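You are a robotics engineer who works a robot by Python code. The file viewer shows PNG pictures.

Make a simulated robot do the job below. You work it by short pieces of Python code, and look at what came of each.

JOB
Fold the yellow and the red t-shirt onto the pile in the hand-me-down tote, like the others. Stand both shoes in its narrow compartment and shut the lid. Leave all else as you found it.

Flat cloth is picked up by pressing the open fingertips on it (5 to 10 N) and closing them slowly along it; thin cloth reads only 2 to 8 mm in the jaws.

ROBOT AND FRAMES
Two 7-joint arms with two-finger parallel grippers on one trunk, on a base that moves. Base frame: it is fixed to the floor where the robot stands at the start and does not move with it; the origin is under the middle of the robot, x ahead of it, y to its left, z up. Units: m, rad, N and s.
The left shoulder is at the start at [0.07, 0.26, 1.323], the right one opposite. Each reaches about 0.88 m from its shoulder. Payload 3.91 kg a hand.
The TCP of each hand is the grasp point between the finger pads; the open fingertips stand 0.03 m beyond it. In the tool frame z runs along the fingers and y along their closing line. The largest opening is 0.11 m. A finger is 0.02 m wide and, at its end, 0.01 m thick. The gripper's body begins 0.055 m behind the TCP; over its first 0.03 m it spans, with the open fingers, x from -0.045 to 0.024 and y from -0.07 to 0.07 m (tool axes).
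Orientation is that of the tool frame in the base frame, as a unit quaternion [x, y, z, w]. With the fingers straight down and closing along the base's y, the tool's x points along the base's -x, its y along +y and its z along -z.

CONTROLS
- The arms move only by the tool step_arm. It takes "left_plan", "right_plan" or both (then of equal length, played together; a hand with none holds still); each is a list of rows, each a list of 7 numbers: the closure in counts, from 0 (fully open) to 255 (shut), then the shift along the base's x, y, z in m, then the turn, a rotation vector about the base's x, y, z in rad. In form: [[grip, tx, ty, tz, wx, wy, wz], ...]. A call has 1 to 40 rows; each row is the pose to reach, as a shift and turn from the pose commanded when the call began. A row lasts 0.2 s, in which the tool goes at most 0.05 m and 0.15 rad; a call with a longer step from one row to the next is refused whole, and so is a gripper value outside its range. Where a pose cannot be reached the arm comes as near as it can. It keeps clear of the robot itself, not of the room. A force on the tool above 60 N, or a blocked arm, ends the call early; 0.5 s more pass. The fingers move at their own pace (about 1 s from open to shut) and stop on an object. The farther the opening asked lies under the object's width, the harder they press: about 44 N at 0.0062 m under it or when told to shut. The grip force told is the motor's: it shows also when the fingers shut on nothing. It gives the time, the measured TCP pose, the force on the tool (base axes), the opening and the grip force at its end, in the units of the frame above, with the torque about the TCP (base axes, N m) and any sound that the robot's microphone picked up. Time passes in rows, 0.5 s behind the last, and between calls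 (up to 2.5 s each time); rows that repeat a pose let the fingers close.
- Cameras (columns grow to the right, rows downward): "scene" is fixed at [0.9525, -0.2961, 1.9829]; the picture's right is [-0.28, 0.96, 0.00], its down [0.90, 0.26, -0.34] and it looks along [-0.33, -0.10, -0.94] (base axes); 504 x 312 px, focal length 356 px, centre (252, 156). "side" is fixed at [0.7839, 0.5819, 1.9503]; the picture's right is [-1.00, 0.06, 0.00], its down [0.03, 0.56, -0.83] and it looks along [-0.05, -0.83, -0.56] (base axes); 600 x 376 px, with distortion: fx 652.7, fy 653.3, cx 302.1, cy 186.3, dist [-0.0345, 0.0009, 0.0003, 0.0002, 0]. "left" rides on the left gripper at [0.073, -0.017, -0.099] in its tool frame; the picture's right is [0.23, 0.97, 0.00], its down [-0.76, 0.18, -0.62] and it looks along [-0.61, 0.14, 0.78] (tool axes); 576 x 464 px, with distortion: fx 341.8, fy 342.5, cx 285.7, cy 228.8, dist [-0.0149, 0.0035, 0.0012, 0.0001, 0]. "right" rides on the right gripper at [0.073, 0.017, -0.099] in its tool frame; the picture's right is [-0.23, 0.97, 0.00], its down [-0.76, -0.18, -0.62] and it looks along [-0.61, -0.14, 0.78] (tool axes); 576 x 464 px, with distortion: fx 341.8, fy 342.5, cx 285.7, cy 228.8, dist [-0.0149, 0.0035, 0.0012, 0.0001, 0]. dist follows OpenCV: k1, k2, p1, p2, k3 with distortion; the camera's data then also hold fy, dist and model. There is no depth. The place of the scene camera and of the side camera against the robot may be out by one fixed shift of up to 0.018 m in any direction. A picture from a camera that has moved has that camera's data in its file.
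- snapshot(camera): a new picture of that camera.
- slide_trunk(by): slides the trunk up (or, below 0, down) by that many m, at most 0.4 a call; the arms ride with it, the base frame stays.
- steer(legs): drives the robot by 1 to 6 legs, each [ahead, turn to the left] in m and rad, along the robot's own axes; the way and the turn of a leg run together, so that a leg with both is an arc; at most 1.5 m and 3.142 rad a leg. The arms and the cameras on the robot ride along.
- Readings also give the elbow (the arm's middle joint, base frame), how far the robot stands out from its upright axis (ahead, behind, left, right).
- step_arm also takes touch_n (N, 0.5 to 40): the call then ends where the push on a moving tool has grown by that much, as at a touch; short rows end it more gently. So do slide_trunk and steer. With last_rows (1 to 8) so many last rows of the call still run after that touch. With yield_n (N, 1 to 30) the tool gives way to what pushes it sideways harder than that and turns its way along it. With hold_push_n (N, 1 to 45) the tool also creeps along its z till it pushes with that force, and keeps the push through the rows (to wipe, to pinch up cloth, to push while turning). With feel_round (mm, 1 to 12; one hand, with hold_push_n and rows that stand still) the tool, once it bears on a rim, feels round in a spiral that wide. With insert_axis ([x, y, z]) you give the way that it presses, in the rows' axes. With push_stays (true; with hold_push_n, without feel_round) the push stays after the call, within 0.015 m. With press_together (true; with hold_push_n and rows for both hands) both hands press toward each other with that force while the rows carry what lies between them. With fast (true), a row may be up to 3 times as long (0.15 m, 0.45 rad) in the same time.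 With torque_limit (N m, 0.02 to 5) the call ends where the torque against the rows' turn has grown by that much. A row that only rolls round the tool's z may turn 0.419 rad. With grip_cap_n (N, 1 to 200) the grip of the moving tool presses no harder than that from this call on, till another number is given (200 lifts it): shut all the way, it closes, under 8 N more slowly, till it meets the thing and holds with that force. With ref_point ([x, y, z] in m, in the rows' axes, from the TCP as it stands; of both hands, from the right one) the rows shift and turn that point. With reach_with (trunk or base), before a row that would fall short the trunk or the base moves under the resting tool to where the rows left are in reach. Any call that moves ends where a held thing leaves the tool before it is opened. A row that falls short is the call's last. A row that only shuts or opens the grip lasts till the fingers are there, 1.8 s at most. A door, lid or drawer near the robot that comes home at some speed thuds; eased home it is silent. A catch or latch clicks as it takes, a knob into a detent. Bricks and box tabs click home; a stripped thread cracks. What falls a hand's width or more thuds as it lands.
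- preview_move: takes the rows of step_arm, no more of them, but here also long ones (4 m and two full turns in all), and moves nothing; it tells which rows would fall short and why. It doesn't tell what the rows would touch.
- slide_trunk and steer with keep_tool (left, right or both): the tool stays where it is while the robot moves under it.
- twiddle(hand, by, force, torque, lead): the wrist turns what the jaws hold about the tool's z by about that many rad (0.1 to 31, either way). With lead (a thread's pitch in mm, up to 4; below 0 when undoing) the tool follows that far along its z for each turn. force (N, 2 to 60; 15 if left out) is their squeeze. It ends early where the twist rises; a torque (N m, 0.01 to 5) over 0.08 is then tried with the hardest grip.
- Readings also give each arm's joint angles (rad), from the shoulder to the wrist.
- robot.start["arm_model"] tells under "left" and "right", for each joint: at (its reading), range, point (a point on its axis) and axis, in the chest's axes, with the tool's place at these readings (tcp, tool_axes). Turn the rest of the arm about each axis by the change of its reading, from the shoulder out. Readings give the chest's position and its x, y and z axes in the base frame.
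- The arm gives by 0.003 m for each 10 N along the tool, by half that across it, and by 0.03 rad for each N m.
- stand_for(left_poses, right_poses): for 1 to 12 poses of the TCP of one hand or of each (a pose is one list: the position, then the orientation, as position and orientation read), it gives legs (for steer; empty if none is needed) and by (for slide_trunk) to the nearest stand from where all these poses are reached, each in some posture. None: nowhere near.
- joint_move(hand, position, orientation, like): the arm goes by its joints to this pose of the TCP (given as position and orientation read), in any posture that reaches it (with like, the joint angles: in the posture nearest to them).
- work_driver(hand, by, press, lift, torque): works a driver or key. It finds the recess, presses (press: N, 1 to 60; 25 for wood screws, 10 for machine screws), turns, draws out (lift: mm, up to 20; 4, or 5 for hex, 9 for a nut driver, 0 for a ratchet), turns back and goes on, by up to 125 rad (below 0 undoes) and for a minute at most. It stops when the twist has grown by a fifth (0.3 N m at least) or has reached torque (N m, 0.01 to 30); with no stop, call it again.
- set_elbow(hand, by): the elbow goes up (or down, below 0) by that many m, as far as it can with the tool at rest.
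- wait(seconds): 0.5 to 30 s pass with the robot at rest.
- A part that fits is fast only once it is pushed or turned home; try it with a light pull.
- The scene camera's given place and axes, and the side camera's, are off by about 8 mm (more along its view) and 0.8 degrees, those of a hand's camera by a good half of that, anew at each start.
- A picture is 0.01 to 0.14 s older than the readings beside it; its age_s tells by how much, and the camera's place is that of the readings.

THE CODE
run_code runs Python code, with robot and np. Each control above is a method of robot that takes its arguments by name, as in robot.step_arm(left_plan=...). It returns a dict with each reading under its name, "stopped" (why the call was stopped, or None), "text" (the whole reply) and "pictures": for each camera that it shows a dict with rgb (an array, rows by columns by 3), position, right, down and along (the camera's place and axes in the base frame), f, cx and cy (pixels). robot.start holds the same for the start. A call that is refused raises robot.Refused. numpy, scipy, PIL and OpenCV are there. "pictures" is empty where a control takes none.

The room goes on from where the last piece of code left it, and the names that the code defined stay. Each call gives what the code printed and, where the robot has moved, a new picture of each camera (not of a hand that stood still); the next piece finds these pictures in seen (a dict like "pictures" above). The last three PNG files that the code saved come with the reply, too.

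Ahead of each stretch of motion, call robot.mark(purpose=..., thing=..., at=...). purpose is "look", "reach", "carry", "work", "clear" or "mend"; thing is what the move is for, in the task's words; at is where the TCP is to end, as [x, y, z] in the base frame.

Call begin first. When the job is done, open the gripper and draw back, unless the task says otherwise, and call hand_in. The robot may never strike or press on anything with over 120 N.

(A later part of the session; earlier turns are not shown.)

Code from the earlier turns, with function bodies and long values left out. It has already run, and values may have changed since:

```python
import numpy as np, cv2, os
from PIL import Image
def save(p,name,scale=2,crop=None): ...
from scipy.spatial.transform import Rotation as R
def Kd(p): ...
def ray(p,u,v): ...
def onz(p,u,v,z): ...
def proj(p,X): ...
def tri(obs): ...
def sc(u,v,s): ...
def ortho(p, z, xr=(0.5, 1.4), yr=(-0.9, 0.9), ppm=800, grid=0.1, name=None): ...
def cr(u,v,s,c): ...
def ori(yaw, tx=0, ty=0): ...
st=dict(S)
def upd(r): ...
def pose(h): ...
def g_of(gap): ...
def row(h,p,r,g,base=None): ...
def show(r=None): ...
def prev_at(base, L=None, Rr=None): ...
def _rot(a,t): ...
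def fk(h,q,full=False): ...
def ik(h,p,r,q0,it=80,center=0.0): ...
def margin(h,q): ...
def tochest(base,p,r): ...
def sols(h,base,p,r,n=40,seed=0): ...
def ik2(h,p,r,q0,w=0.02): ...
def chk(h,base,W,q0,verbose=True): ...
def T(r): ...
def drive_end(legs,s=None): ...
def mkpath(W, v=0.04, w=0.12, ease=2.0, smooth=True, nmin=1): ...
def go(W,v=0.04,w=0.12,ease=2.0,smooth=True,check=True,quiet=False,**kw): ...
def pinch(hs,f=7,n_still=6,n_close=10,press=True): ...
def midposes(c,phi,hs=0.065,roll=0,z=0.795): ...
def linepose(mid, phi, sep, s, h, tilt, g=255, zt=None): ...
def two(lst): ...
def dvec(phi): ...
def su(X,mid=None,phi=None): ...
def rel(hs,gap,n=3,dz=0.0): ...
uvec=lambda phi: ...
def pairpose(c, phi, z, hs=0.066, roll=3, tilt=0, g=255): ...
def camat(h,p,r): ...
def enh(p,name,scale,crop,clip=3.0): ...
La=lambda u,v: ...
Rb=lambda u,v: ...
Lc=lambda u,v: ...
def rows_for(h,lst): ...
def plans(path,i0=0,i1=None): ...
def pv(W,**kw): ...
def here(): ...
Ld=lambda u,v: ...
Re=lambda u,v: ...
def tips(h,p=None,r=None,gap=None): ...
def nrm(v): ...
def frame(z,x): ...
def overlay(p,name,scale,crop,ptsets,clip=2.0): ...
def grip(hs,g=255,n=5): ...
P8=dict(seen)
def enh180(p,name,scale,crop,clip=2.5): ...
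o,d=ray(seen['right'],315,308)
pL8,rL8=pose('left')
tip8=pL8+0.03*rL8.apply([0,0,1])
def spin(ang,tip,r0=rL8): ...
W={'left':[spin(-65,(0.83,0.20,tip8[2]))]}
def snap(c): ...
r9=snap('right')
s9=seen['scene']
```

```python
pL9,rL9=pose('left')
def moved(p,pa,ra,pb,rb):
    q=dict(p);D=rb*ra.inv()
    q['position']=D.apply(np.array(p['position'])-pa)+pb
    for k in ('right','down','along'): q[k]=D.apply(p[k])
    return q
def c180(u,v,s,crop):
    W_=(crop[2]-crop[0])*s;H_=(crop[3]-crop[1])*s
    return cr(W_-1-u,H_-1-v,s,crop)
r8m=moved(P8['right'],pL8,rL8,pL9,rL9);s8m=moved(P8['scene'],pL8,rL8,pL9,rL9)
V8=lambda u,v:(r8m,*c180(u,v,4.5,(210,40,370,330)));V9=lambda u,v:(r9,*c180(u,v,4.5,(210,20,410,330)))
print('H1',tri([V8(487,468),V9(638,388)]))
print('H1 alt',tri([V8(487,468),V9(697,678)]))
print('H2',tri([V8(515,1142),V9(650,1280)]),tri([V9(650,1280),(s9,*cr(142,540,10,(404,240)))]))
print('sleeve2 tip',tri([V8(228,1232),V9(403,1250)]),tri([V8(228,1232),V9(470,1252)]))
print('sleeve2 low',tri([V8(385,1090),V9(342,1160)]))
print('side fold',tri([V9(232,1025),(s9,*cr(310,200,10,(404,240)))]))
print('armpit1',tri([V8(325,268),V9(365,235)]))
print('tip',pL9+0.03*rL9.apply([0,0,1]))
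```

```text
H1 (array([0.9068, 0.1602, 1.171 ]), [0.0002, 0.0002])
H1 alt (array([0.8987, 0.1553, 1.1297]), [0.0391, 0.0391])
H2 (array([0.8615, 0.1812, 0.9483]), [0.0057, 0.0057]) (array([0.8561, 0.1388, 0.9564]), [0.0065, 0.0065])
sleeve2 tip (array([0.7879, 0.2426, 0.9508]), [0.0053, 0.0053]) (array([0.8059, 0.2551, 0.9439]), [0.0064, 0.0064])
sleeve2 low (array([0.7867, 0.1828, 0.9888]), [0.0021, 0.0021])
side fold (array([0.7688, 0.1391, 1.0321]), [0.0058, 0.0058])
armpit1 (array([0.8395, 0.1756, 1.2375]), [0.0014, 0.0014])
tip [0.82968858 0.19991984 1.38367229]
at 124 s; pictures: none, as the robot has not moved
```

```python
H1=np.array([0.9068,0.1602,1.171])
wl=spin(-110,(0.80,0.18,tip8[2]))
def carry(X,pa,ra,pb,rb): return (rb*ra.inv()).apply(np.array(X)-pa)+pb
H1n=carry(H1,pL9,rL9,wl[0],wl[1]);print(H1n)
rR2=R.from_euler('z',15,degrees=True)*ori(90,78,0);z2=rR2.apply([0,0,1])
W={'left':[wl],'right':[(H1n-0.15*z2,rR2,g_of(0.06))]}
print(pv(W))
robot.mark(purpose='reach',thing='red t-shirt',at=list(H1n))
r=go(W,v=0.025,w=0.09,ease=3)
```

```text
[0.82691665 0.09738253 1.17074607]
9 rows: every row is in reach
left [0.8036 0.1912 1.4104] z [-0.13 -0.35 -0.93] x [ 0.94 -0.34 -0.  ] F [-0.2, 0.2, -0.8] gap 0.0016 gf 44.1 q [2.466, 0.117, -2.541, 1.25, -0.731, 1.447, -1.037] elb [0.538, 0.227, 1.639]
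right [ 0.8647 -0.0439  1.2022] z [-0.25  0.94 -0.21] x [ 0.05 -0.21 -0.98] F [0.3, 0.5, 0.0] gap 0.0616 gf 0.0 q [1.384, 0.899, -1.663, 1.997, -0.113, 0.264, 1.299] elb [0.876, -0.525, 1.309]
base [0.3612, -0.1685, 0.426] chest [0.3595, -0.1693, 1.36] t 126.5
at 127 s; pictures: scene, right, left, side
```

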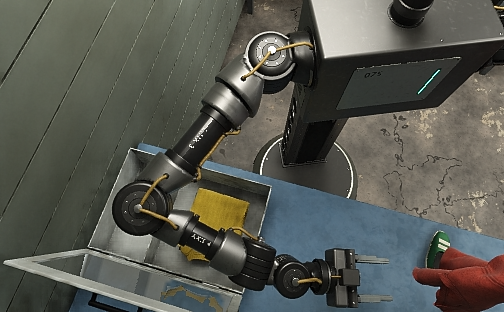

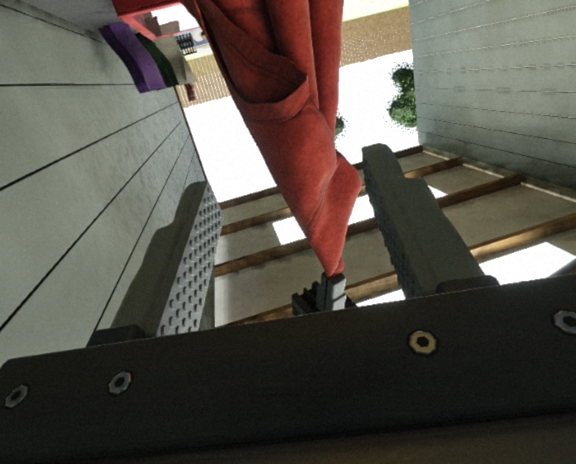

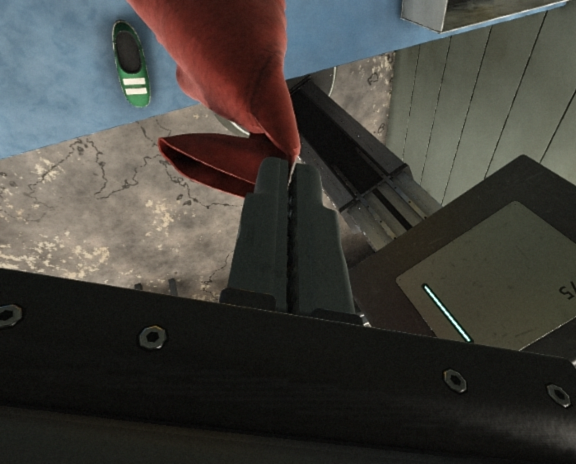

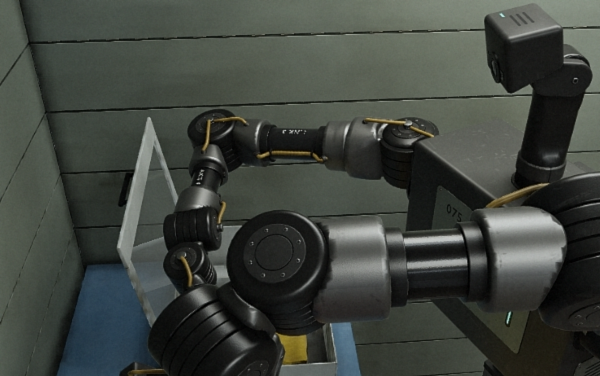

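```python
P10=dict(seen);pL10,rL10=pose('left');r10=P10['right']
H1n=carry(H1,pL9,rL9,pL10,rL10)
CR=(170,0,380,240)
overlay(r10,'a.png',5.5,CR,[(H1n[None],(0,255,0))],clip=3);Image.open('a.png').rotate(180).save('a.png')
overlay(P10['scene'],'b.png',10,(394,232,504,312),[(H1n[None],(0,255,0))],clip=3)
```

```text
at 127 s; pictures: a.png, b.png
```

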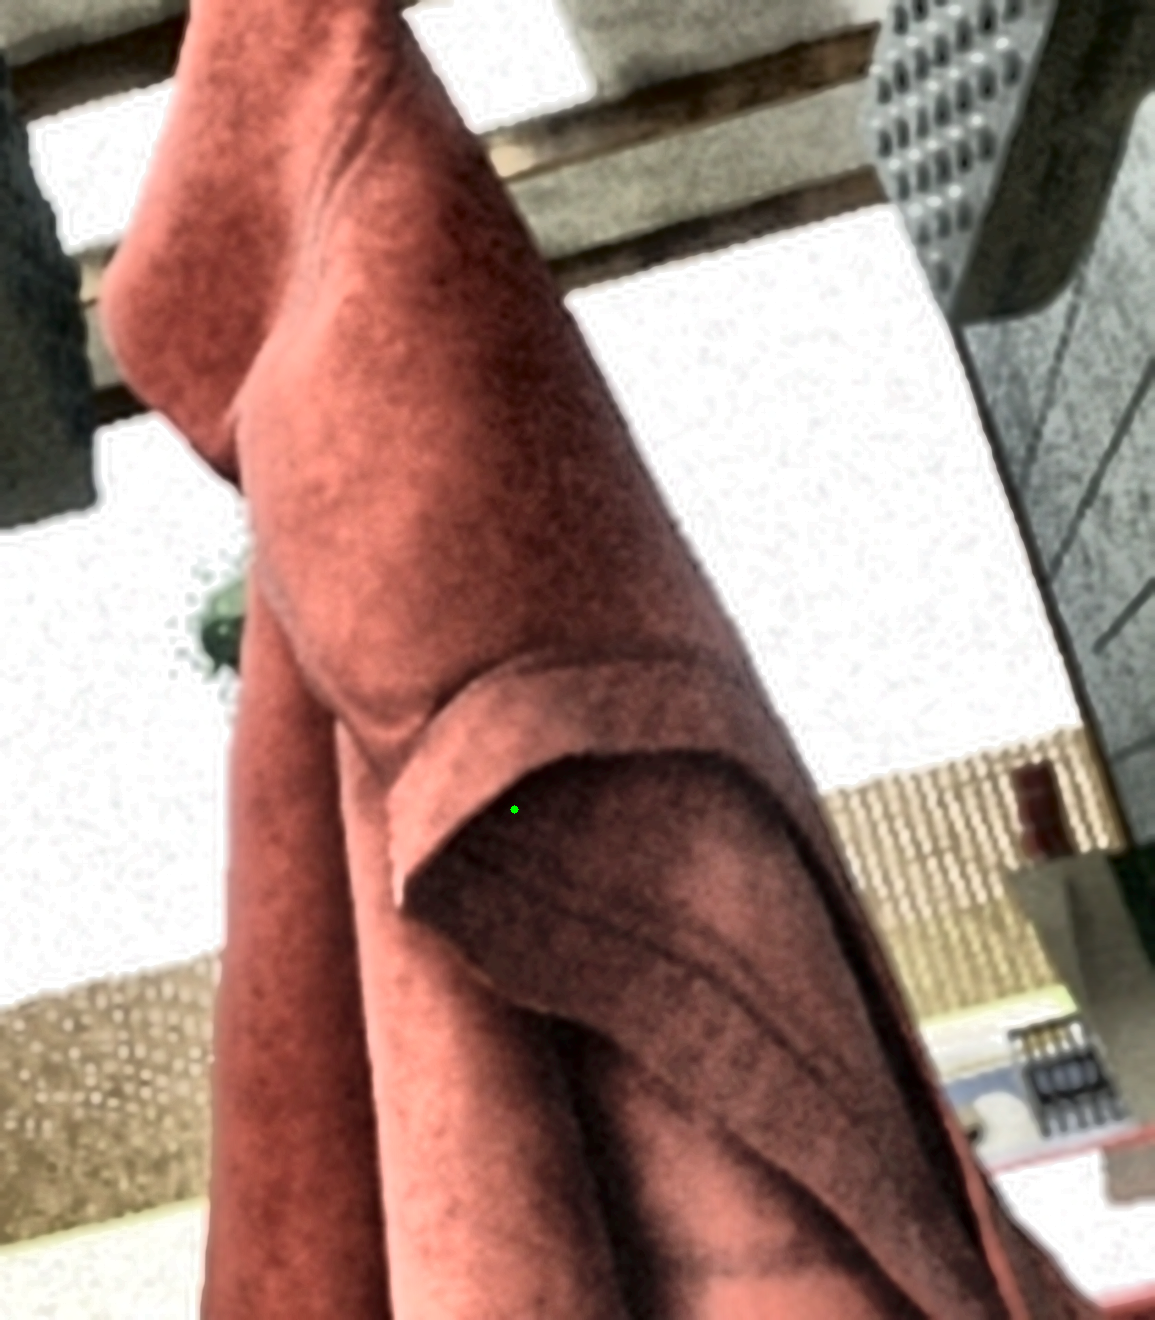

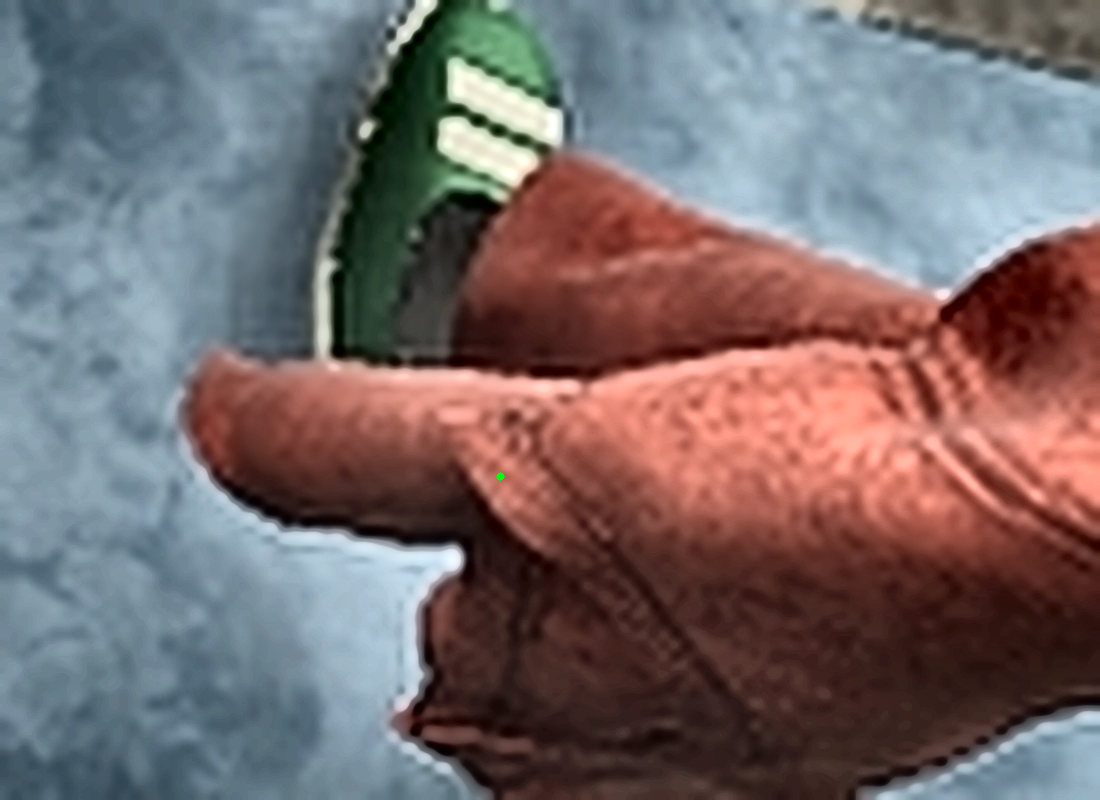

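```python
H2=carry([0.858,0.15,0.953],pL9,rL9,pL10,rL10);print(H2)
rR3=R.from_euler('z',28,degrees=True)*ori(90,84,0);z3=rR3.apply([0,0,1])
pre3=H2+[0,0,0.012]-0.14*z3
W={'right':[(pre3,rR3,g_of(0.07))]}
print(pv(W),pre3)
chk('right',here(),[(pre3,rR3),(pre3+0.13*z3,rR3)],st['right_joint angles'])
print(proj(camat('right',pre3,rR3),[H2,H2+[0,0,0.1]]))
```

```text
[0.78491103 0.12636837 0.95173799]
8 rows: every row is in reach [0.85027699 0.00343287 0.97837197]
   r [0.85 0.   0.98] [ 0.84  0.51 -1.34  1.28 -0.46  0.76  0.62] err 0.000 m 0.92 elb [ 0.83 -0.42  1.14]
   r [0.79 0.12 0.96] [ 0.8   0.24 -1.28  1.14 -0.49  0.6   0.56] err 0.000 m 0.64 elb [ 0.81 -0.32  1.1 ]
[[280.19003665  79.37599959]
 [308.68081998 207.51169188]]
at 127 s; pictures: scene, side
```

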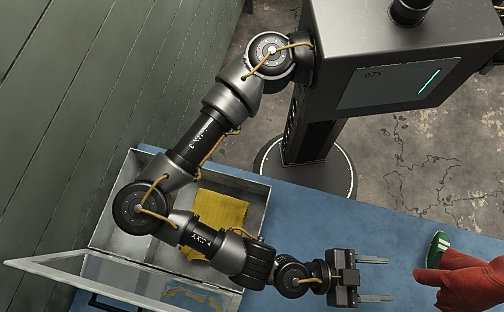

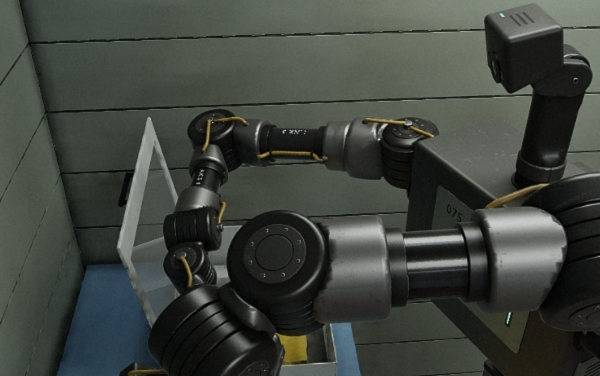

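```python
robot.mark(purpose='reach',thing='red t-shirt',at=list(H2))
r=go(W,v=0.035)
r11=r['pictures'].get('right') or snap('right')
overlay(r11,'a.png',5.5,(170,0,410,230),[(H2[None],(0,255,0))],clip=3);Image.open('a.png').rotate(180).save('a.png')
```

```text
left [0.8035 0.191  1.4106] z [-0.13 -0.35 -0.93] x [ 0.94 -0.34 -0.  ] F [-0.3, 0.1, -0.6] gap 0.0016 gf 44.2 q [2.466, 0.117, -2.543, 1.25, -0.731, 1.447, -1.035] elb [0.538, 0.226, 1.639]
right [0.8504 0.0034 0.9781] z [-0.47  0.88 -0.1 ] x [ 0.05 -0.09 -1.  ] F [0.3, 0.3, 0.2] gap 0.0698 gf 0.1 q [1.009, 0.525, -1.787, 1.3, 0.099, 0.791, 0.967] elb [0.859, -0.408, 1.172]
base [0.3612, -0.1685, 0.426] chest [0.3595, -0.1695, 1.3596] t 129.7
at 130 s; pictures: scene, right, side, a.png
```

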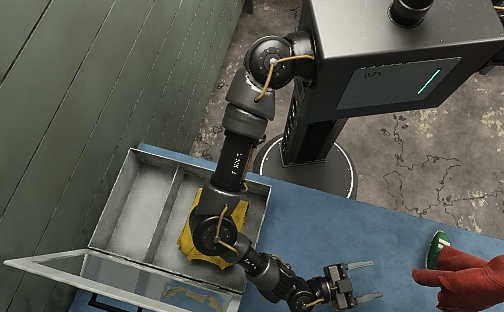

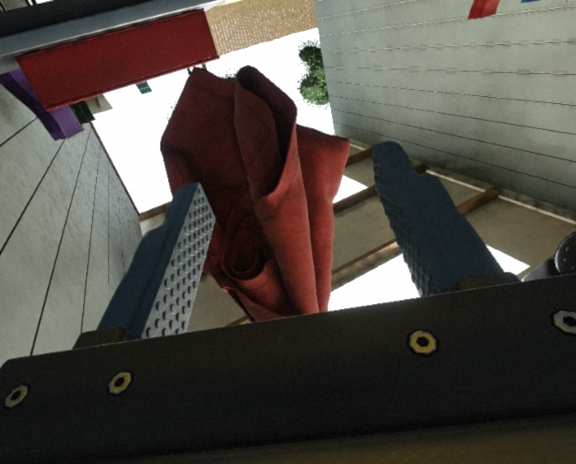

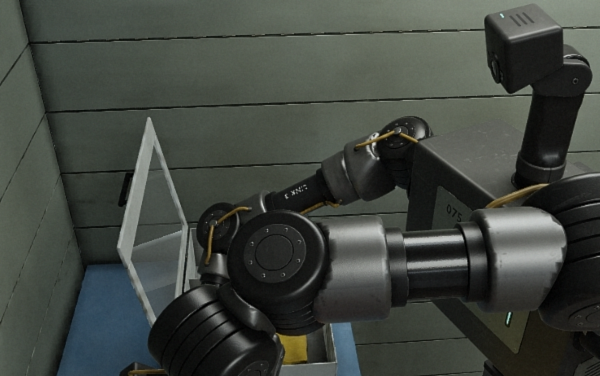

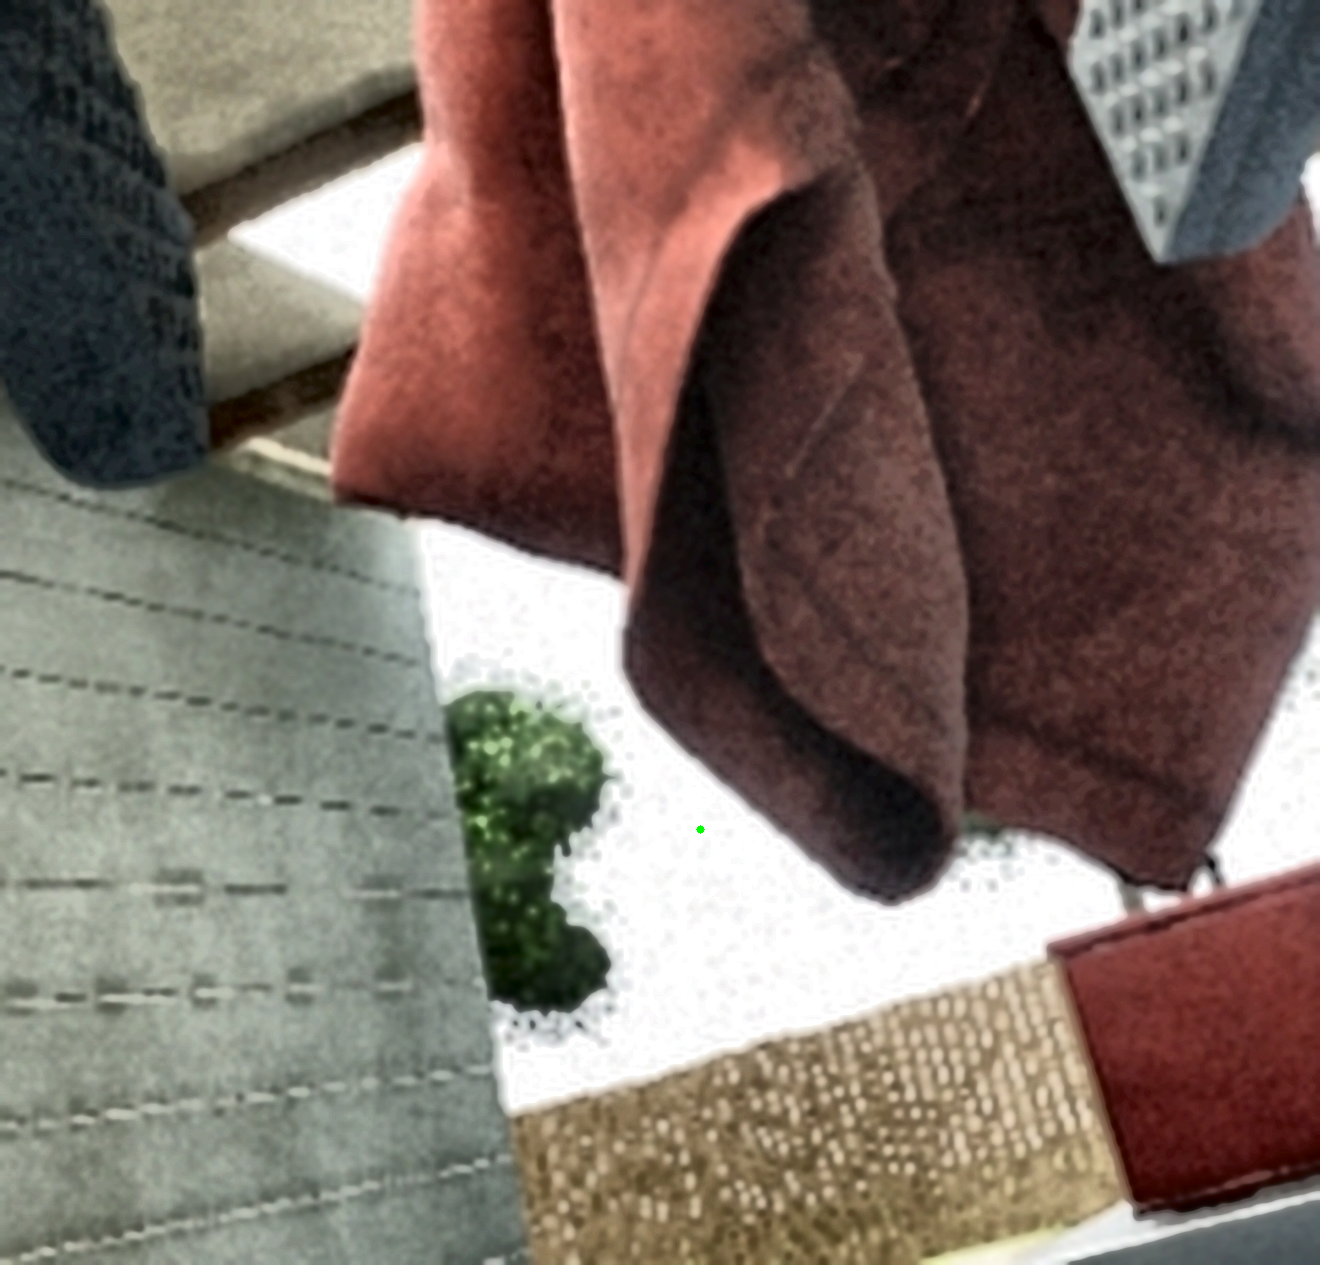

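```python
def gam(p,name,scale,crop,g=0.6,rot=0,ch=None):
    im=np.ascontiguousarray(p['rgb'][crop[1]:crop[3],crop[0]:crop[2]]).astype(np.float32)/255
    im=cv2.resize(im,None,fx=scale,fy=scale,interpolation=cv2.INTER_CUBIC).clip(0,1)
    if ch is not None:
        y=im[...,0];hp=y/np.maximum(cv2.GaussianBlur(y,(0,0),ch*scale),0.02);im=np.dstack([np.clip(0.55+(cv2.GaussianBlur(hp,(0,0),0.4*scale)-1)*2.2,0,1)]*3)*0.7+0.3*im**g
    else: im=im**g
    Image.fromarray((im*255).astype(np.uint8)).rotate(rot).save(name)
def avg(c,n=6):
    ps=[snap(c) for i in range(n)];p=dict(ps[0]);p['rgb']=np.mean([q['rgb'] for q in ps],0).round().astype(np.uint8);return p
r11=avg('right')
gam(r11,'a.png',4.5,(140,50,370,335),rot=180,g=0.55)
gam(r11,'b.png',4.5,(140,50,370,335),rot=180,ch=5)
gam(r9,'c.png',4.5,(210,20,410,330),rot=180,ch=5)
```

```text
at 130 s; pictures: a.png, b.png, c.png
```

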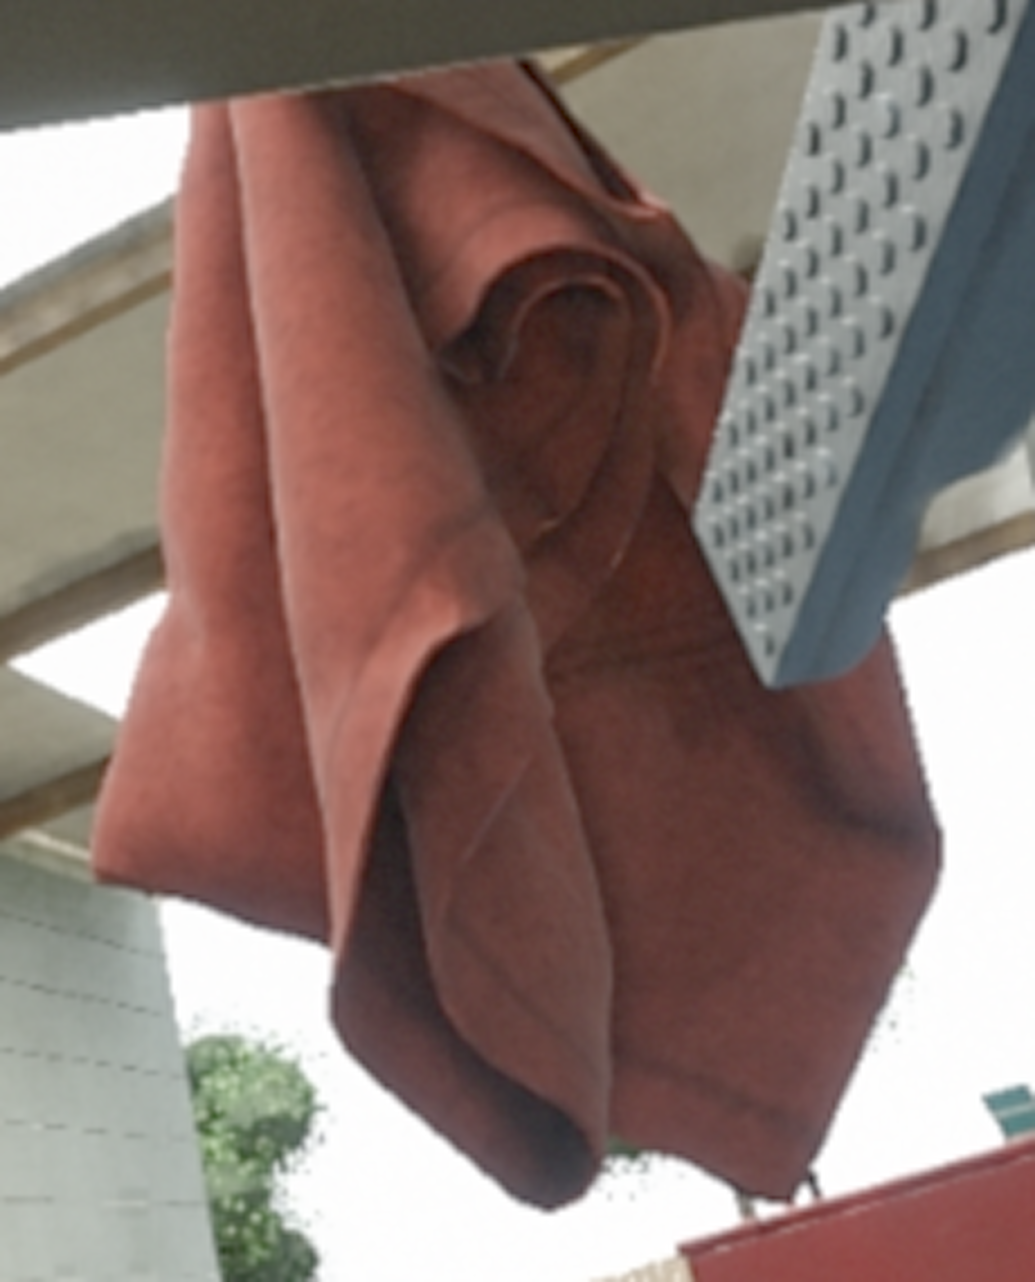

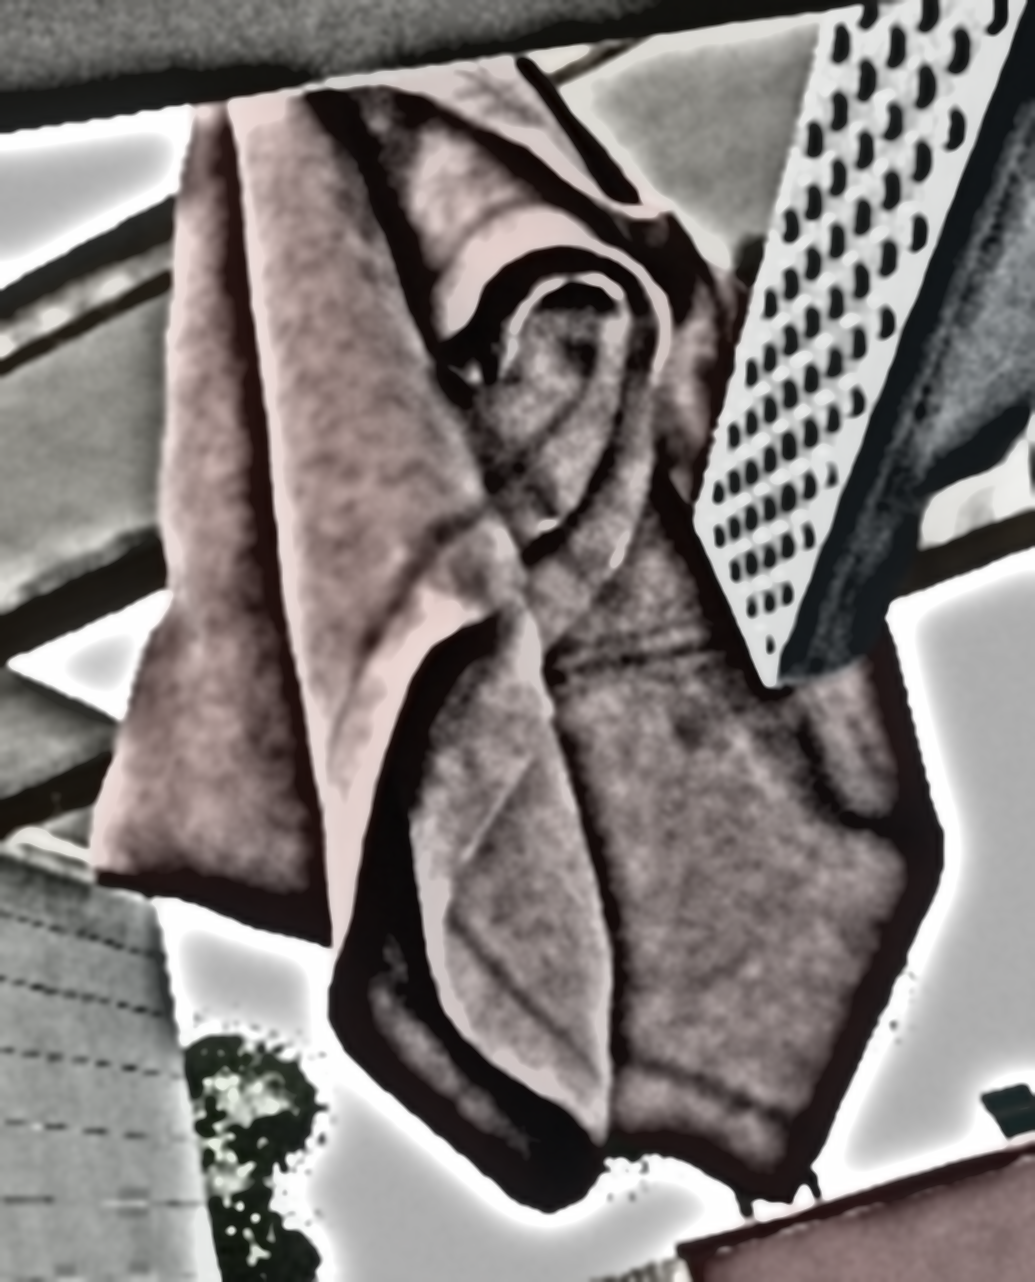

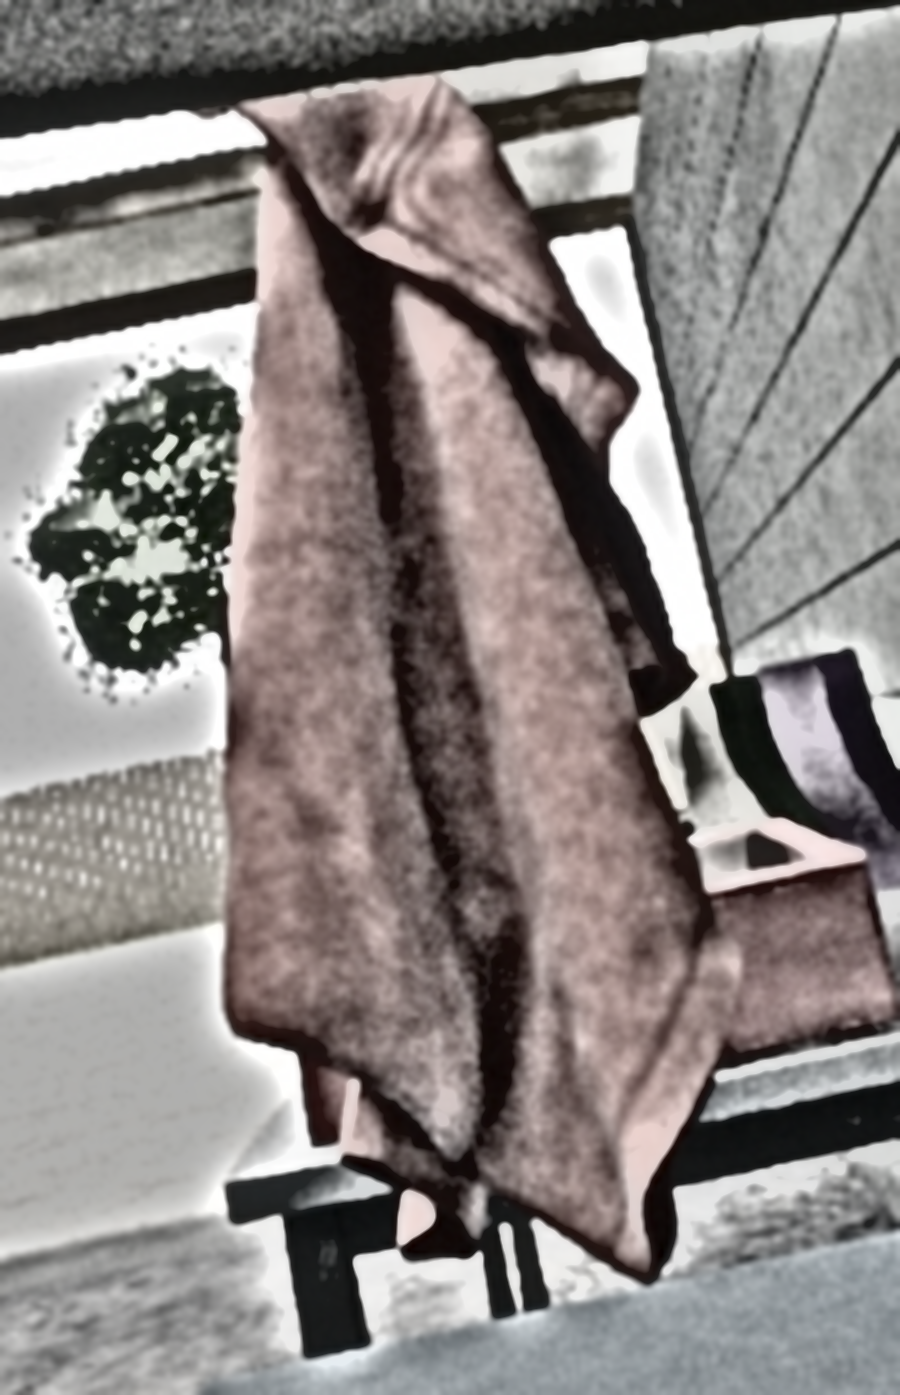

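```python
pL11,rL11=pose('left')
r9m=moved(r9,pL9,rL9,pL11,rL11);r8m=moved(P8['right'],pL8,rL8,pL11,rL11);s9m=moved(s9,pL9,rL9,pL11,rL11)
V8=lambda u,v:(r8m,*c180(u,v,4.5,(210,40,370,330)));V9=lambda u,v:(r9m,*c180(u,v,4.5,(210,20,410,330)))
s11=avg('scene');S11=lambda u,v:(s11,*cr(u,v,10,(394,232)));S9=lambda u,v:(s9m,*cr(u,v,10,(404,240)))
CR=(140,50,370,335);V11=lambda u,v:(r11,*c180(u,v,4.5,CR))
gam(r11,'a.png',4.5,CR,g=0.55);im=np.array(Image.open('a.png'))
def epi(im,p,crop,scale,ob,col,lab=''):
    o,d=ray(*ob);t0=(np.array([0.8,0.17,1.0])-o)@d
    X=o+np.linspace(t0-0.12,t0+0.12,13)[:,None]*d
    uv=((proj(p,X)-np.array(crop[:2])+.5)*scale).astype(np.int32)
    cv2.polylines(im,[uv],False,col,1)
    for a in uv: cv2.circle(im,tuple(int(x) for x in a),2,col,-1)
epi(im,r11,CR,4.5,V9(650,1280),(0,255,0));epi(im,r11,CR,4.5,V9(470,1170),(0,255,255));epi(im,r11,CR,4.5,V9(715,1075),(255,255,0));epi(im,r11,CR,4.5,V8(515,1142),(0,0,255));epi(im,r11,CR,4.5,S11(215,352),(255,0,255));epi(im,r11,CR,4.5,S9(142,540),(255,255,255))
Image.fromarray(im).rotate(180).save('a.png')
gam(s11,'b.png',10,(394,232,504,312),g=0.8)
gam(P8['right'],'c.png',4.5,(210,40,370,330),rot=180,ch=5)
```

```text
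at 130 s; pictures: a.png, b.png, c.png
```

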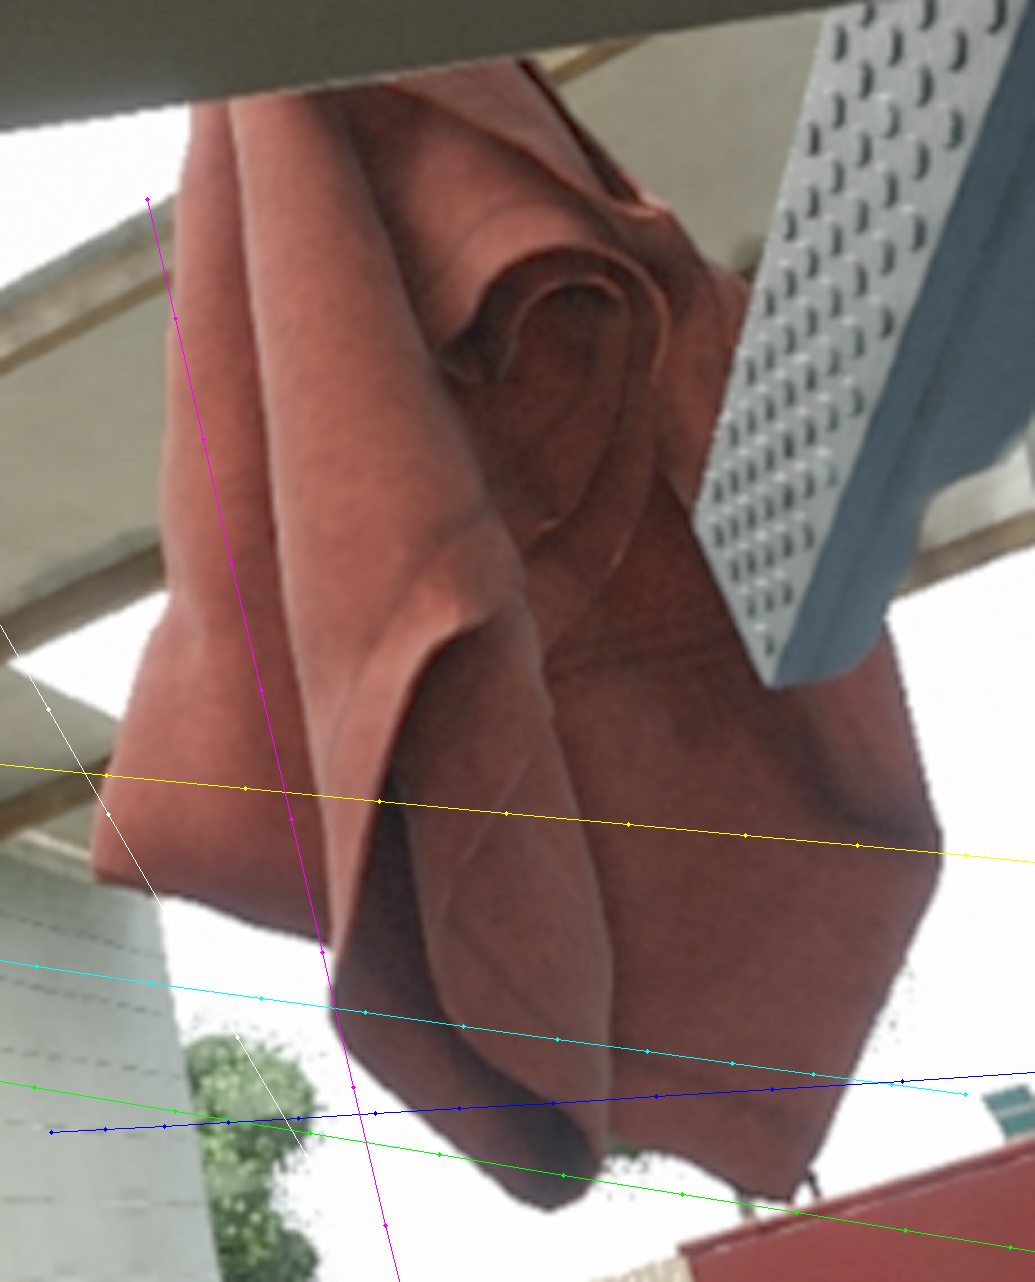

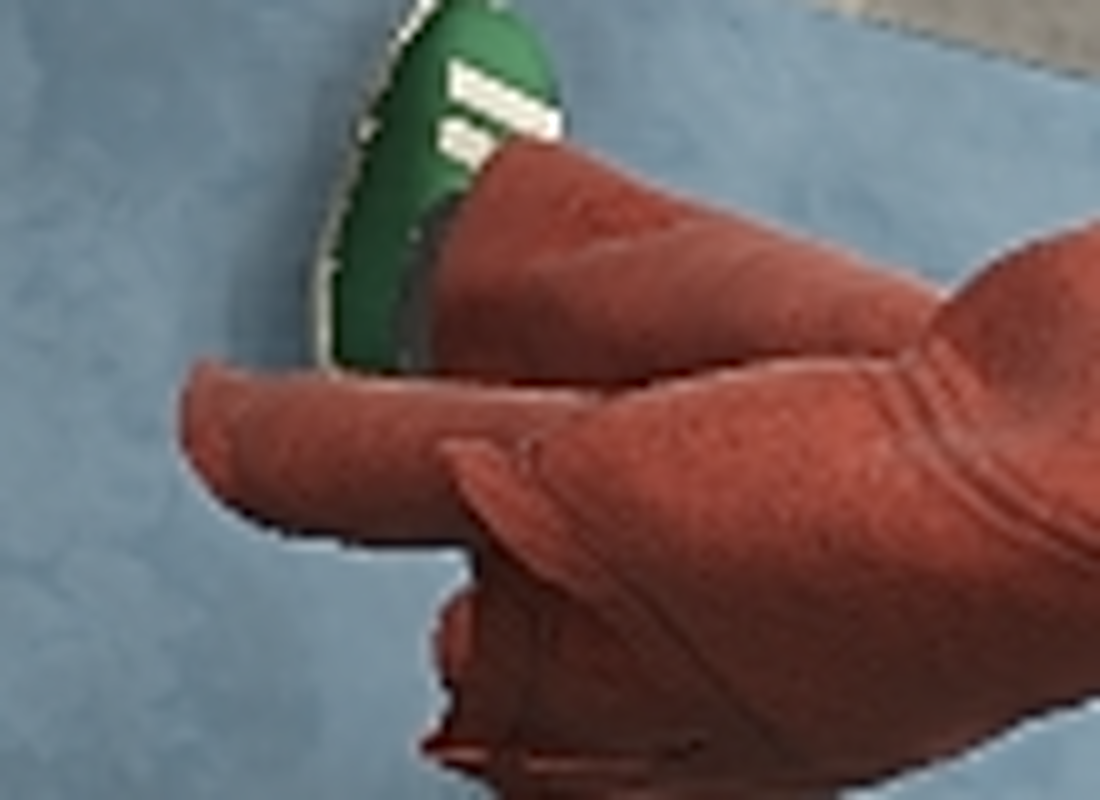

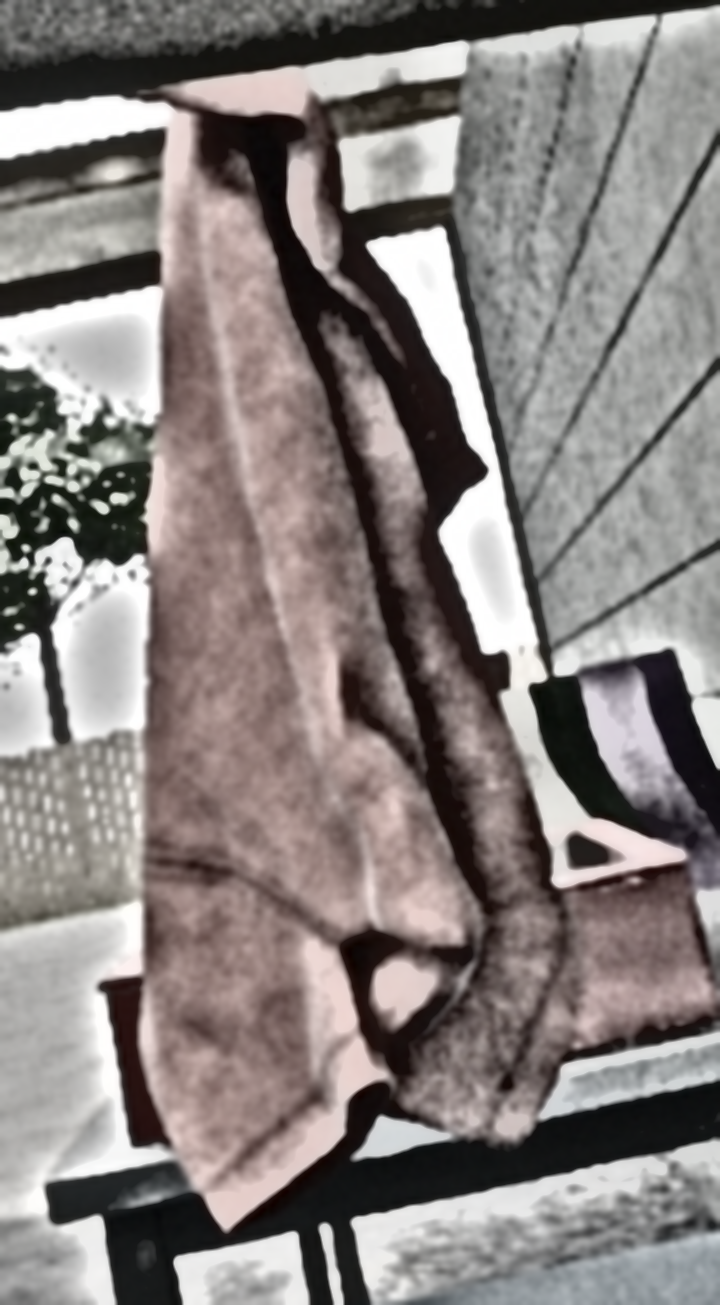

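```python
print(r11['position'])
for nm,uv in (('p1',(335,1010)),('p2',(550,1205)),('p3',(600,1145)),('top',(490,620)),('H1',(450,345)),('T2',(790,1195))):
    o,d=ray(*V11(*uv));print(nm,d.round(3),[ (o+d*t).round(3).tolist() for t in (0.2,0.24,0.28)])
print('p1-scene',tri([V11(335,1010),S11(205,362)]))
print('p1-V9',tri([V11(335,1010),V9(650,1280)]),'p2-V9',tri([V11(550,1205),V9(650,1280)]))
print('p1-V8',tri([V11(335,1010),V8(515,1142)]),'p2-V8',tri([V11(550,1205),V8(515,1142)]),tri([V11(550,1205),V8(390,1110)]))
print('T2',tri([V11(790,1195),V8(228,1232)]),tri([V11(790,1195),V9(470,1252)]))
print('side fold',tri([V11(95,880),V9(232,1025)]),tri([V11(95,880),S11(530,135)]))
print('hem top',tri([V11(490,620),V9(740,960)]))
print('scene tip',tri([V11(380,760),S11(182,420)]))
```

```text
[ 0.8848 -0.0966  0.9151]
p1 [-0.412  0.881  0.232] [[0.802, 0.08, 0.962], [0.786, 0.115, 0.971], [0.769, 0.15, 0.98]]
p2 [-0.33   0.939  0.098] [[0.819, 0.091, 0.935], [0.806, 0.129, 0.939], [0.792, 0.166, 0.943]]
p3 [-0.293  0.948  0.122] [[0.826, 0.093, 0.94], [0.815, 0.131, 0.944], [0.803, 0.169, 0.949]]
top [-0.242  0.87   0.429] [[0.836, 0.077, 1.001], [0.827, 0.112, 1.018], [0.817, 0.147, 1.035]]
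H1 [-0.193  0.791  0.581] [[0.846, 0.062, 1.031], [0.839, 0.093, 1.055], [0.831, 0.125, 1.078]]
T2 [-0.2    0.977  0.07 ] [[0.845, 0.099, 0.929], [0.837, 0.138, 0.932], [0.829, 0.177, 0.935]]
p1-scene (array([0.7872, 0.1144, 0.9707]), [0.0011, 0.0011])
p1-V9 (array([0.7825, 0.1141, 0.9629]), [0.0086, 0.0086]) p2-V9 (array([0.8023, 0.1408, 0.942 ]), [0.0022, 0.0022])
p1-V8 (array([0.7615, 0.1646, 0.9749]), [0.0089, 0.0089]) p2-V8 (array([0.7997, 0.151 , 0.9481]), [0.0073, 0.0073]) (array([0.7868, 0.1918, 0.9613]), [0.0164, 0.0164])
T2 (array([0.8173, 0.24  , 0.945 ]), [0.0061, 0.0061]) (array([0.8173, 0.2327, 0.9386]), [0.0001, 0.0001])
side fold (array([0.7128, 0.1703, 1.0298]), [0.0022, 0.0022]) (array([0.7155, 0.1664, 1.026 ]), [0.0008, 0.0008])
hem top (array([0.8276, 0.109 , 1.0166]), [0.0002, 0.0002])
scene tip (array([0.8086, 0.0997, 0.9982]), [0.0004, 0.0004])
at 130 s; pictures: none, as the robot has not moved
```

```python
H2=np.array([0.802,0.141,0.942])
rH=R.from_euler('z',12,degrees=True)*ori(90,104,0);zH=rH.apply([0,0,1]);print(zH)
gH=H2+[-0.001,0,0.015]-0.006*zH
W={'right':[(gH-0.06*zH,rH,g_of(0.06))]}
r=go(W,v=0.025)
r12=avg('right',3)
overlay(r12,'a.png',5,(170,30,410,260),[(H2[None],(0,255,0)),(tips('right',gH,rH),(0,255,255))],clip=3);Image.open('a.png').rotate(180).save('a.png')
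```

```text
[-0.20173583  0.94909244  0.2419219 ]
left [0.8036 0.1909 1.4107] z [-0.13 -0.35 -0.93] x [ 0.94 -0.34 -0.  ] F [-0.2, 0.1, -0.6] gap 0.0016 gf 44.3 q [2.466, 0.117, -2.543, 1.25, -0.731, 1.447, -1.035] elb [0.538, 0.226, 1.639]
right [0.8143 0.0778 0.9408] z [-0.2   0.95  0.24] x [-0.05  0.23 -0.97] F [0.4, 0.7, 0.2] gap 0.0597 gf 0.1 q [0.646, 0.258, -1.501, 1.016, 0.372, 0.841, 0.911] elb [0.764, -0.345, 1.062]
base [0.3612, -0.1685, 0.426] chest [0.3595, -0.1697, 1.3596] t 131.6
at 132 s; pictures: scene, right, side, a.png
```

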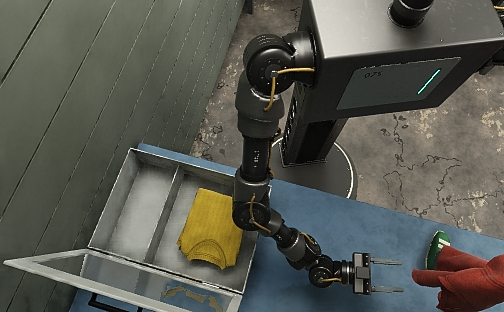

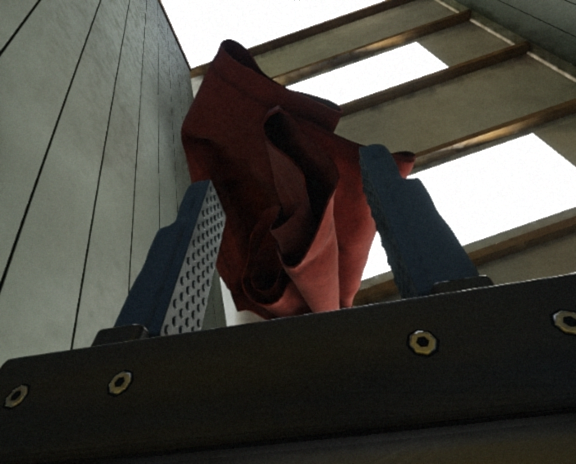

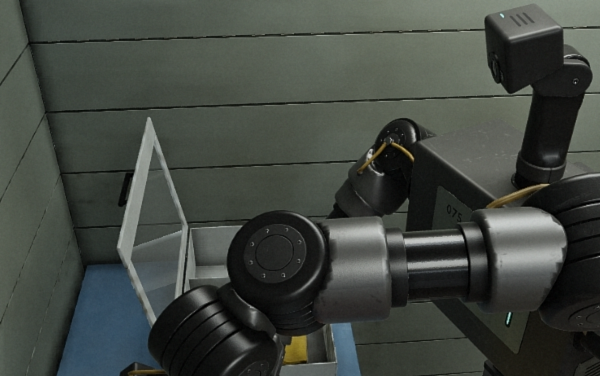

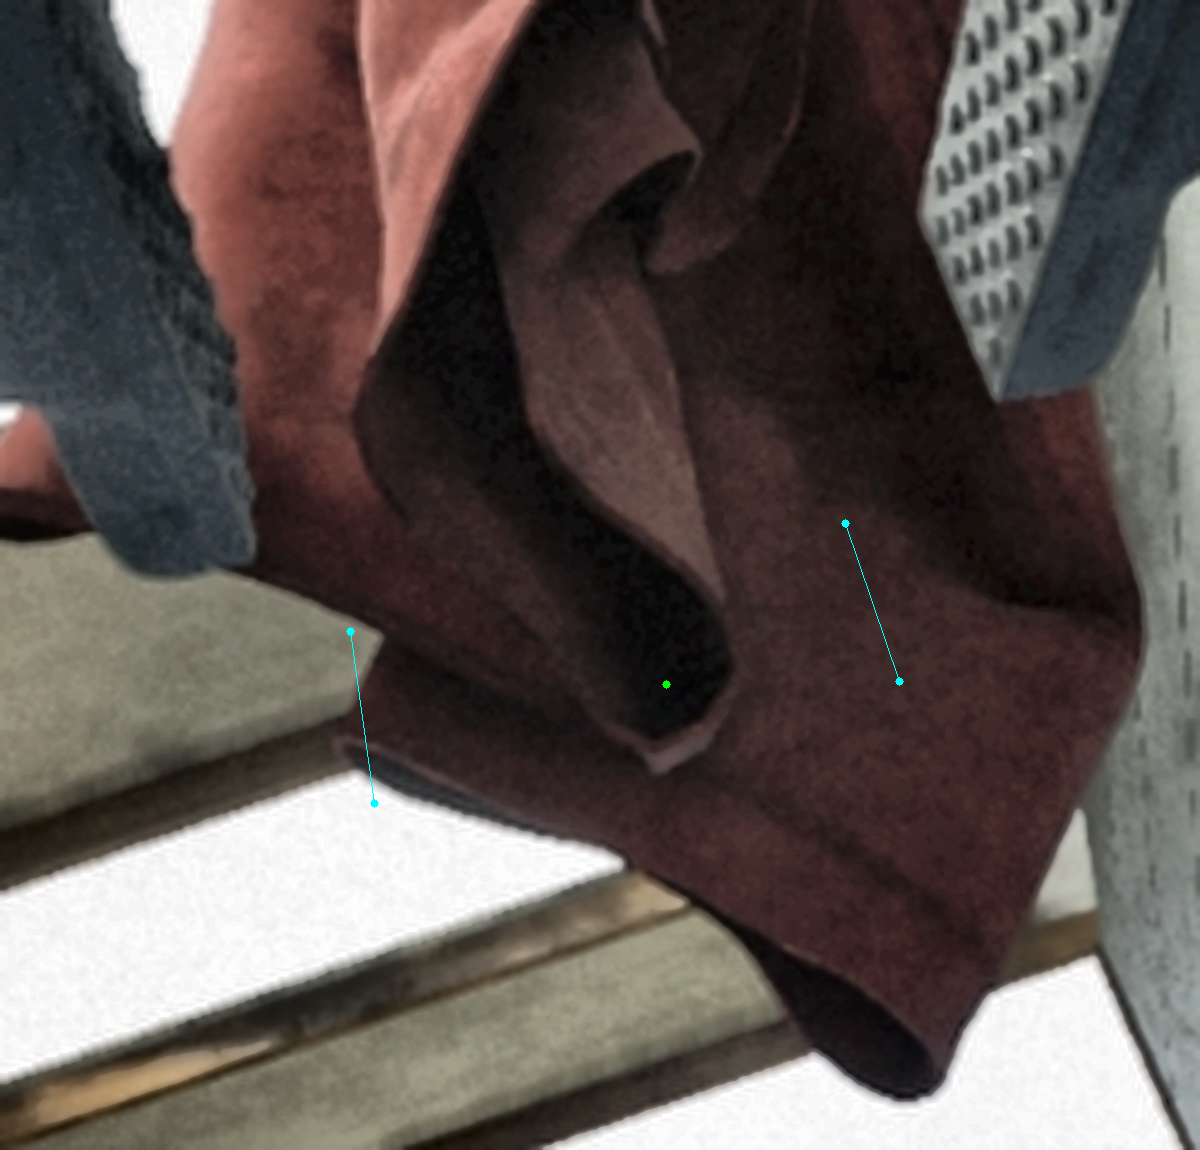

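```python
V12=lambda u,v:(r12,*c180(u,v,5,(170,30,410,260)))
X,e=tri([V12(655,742),V11(550,1205)]);print('corner',X,e)
print('p1',tri([V12(355,415),V11(335,1010)]),'p3',tri([V12(732,655),V11(600,1145)]))
print('sleeve low',tri([V12(340,745),V8(385,1090)]))
```

```text
corner [0.799  0.1477 0.9407] [0.0001, 0.0001]
p1 (array([0.7807, 0.1244, 0.9736]), [0.0007, 0.0007]) p3 (array([0.8091, 0.1475, 0.9467]), [0.0004, 0.0004])
sleeve low (array([0.7499, 0.2029, 0.992 ]), [0.0004, 0.0004])
at 132 s; pictures: none, as the robot has not moved
```

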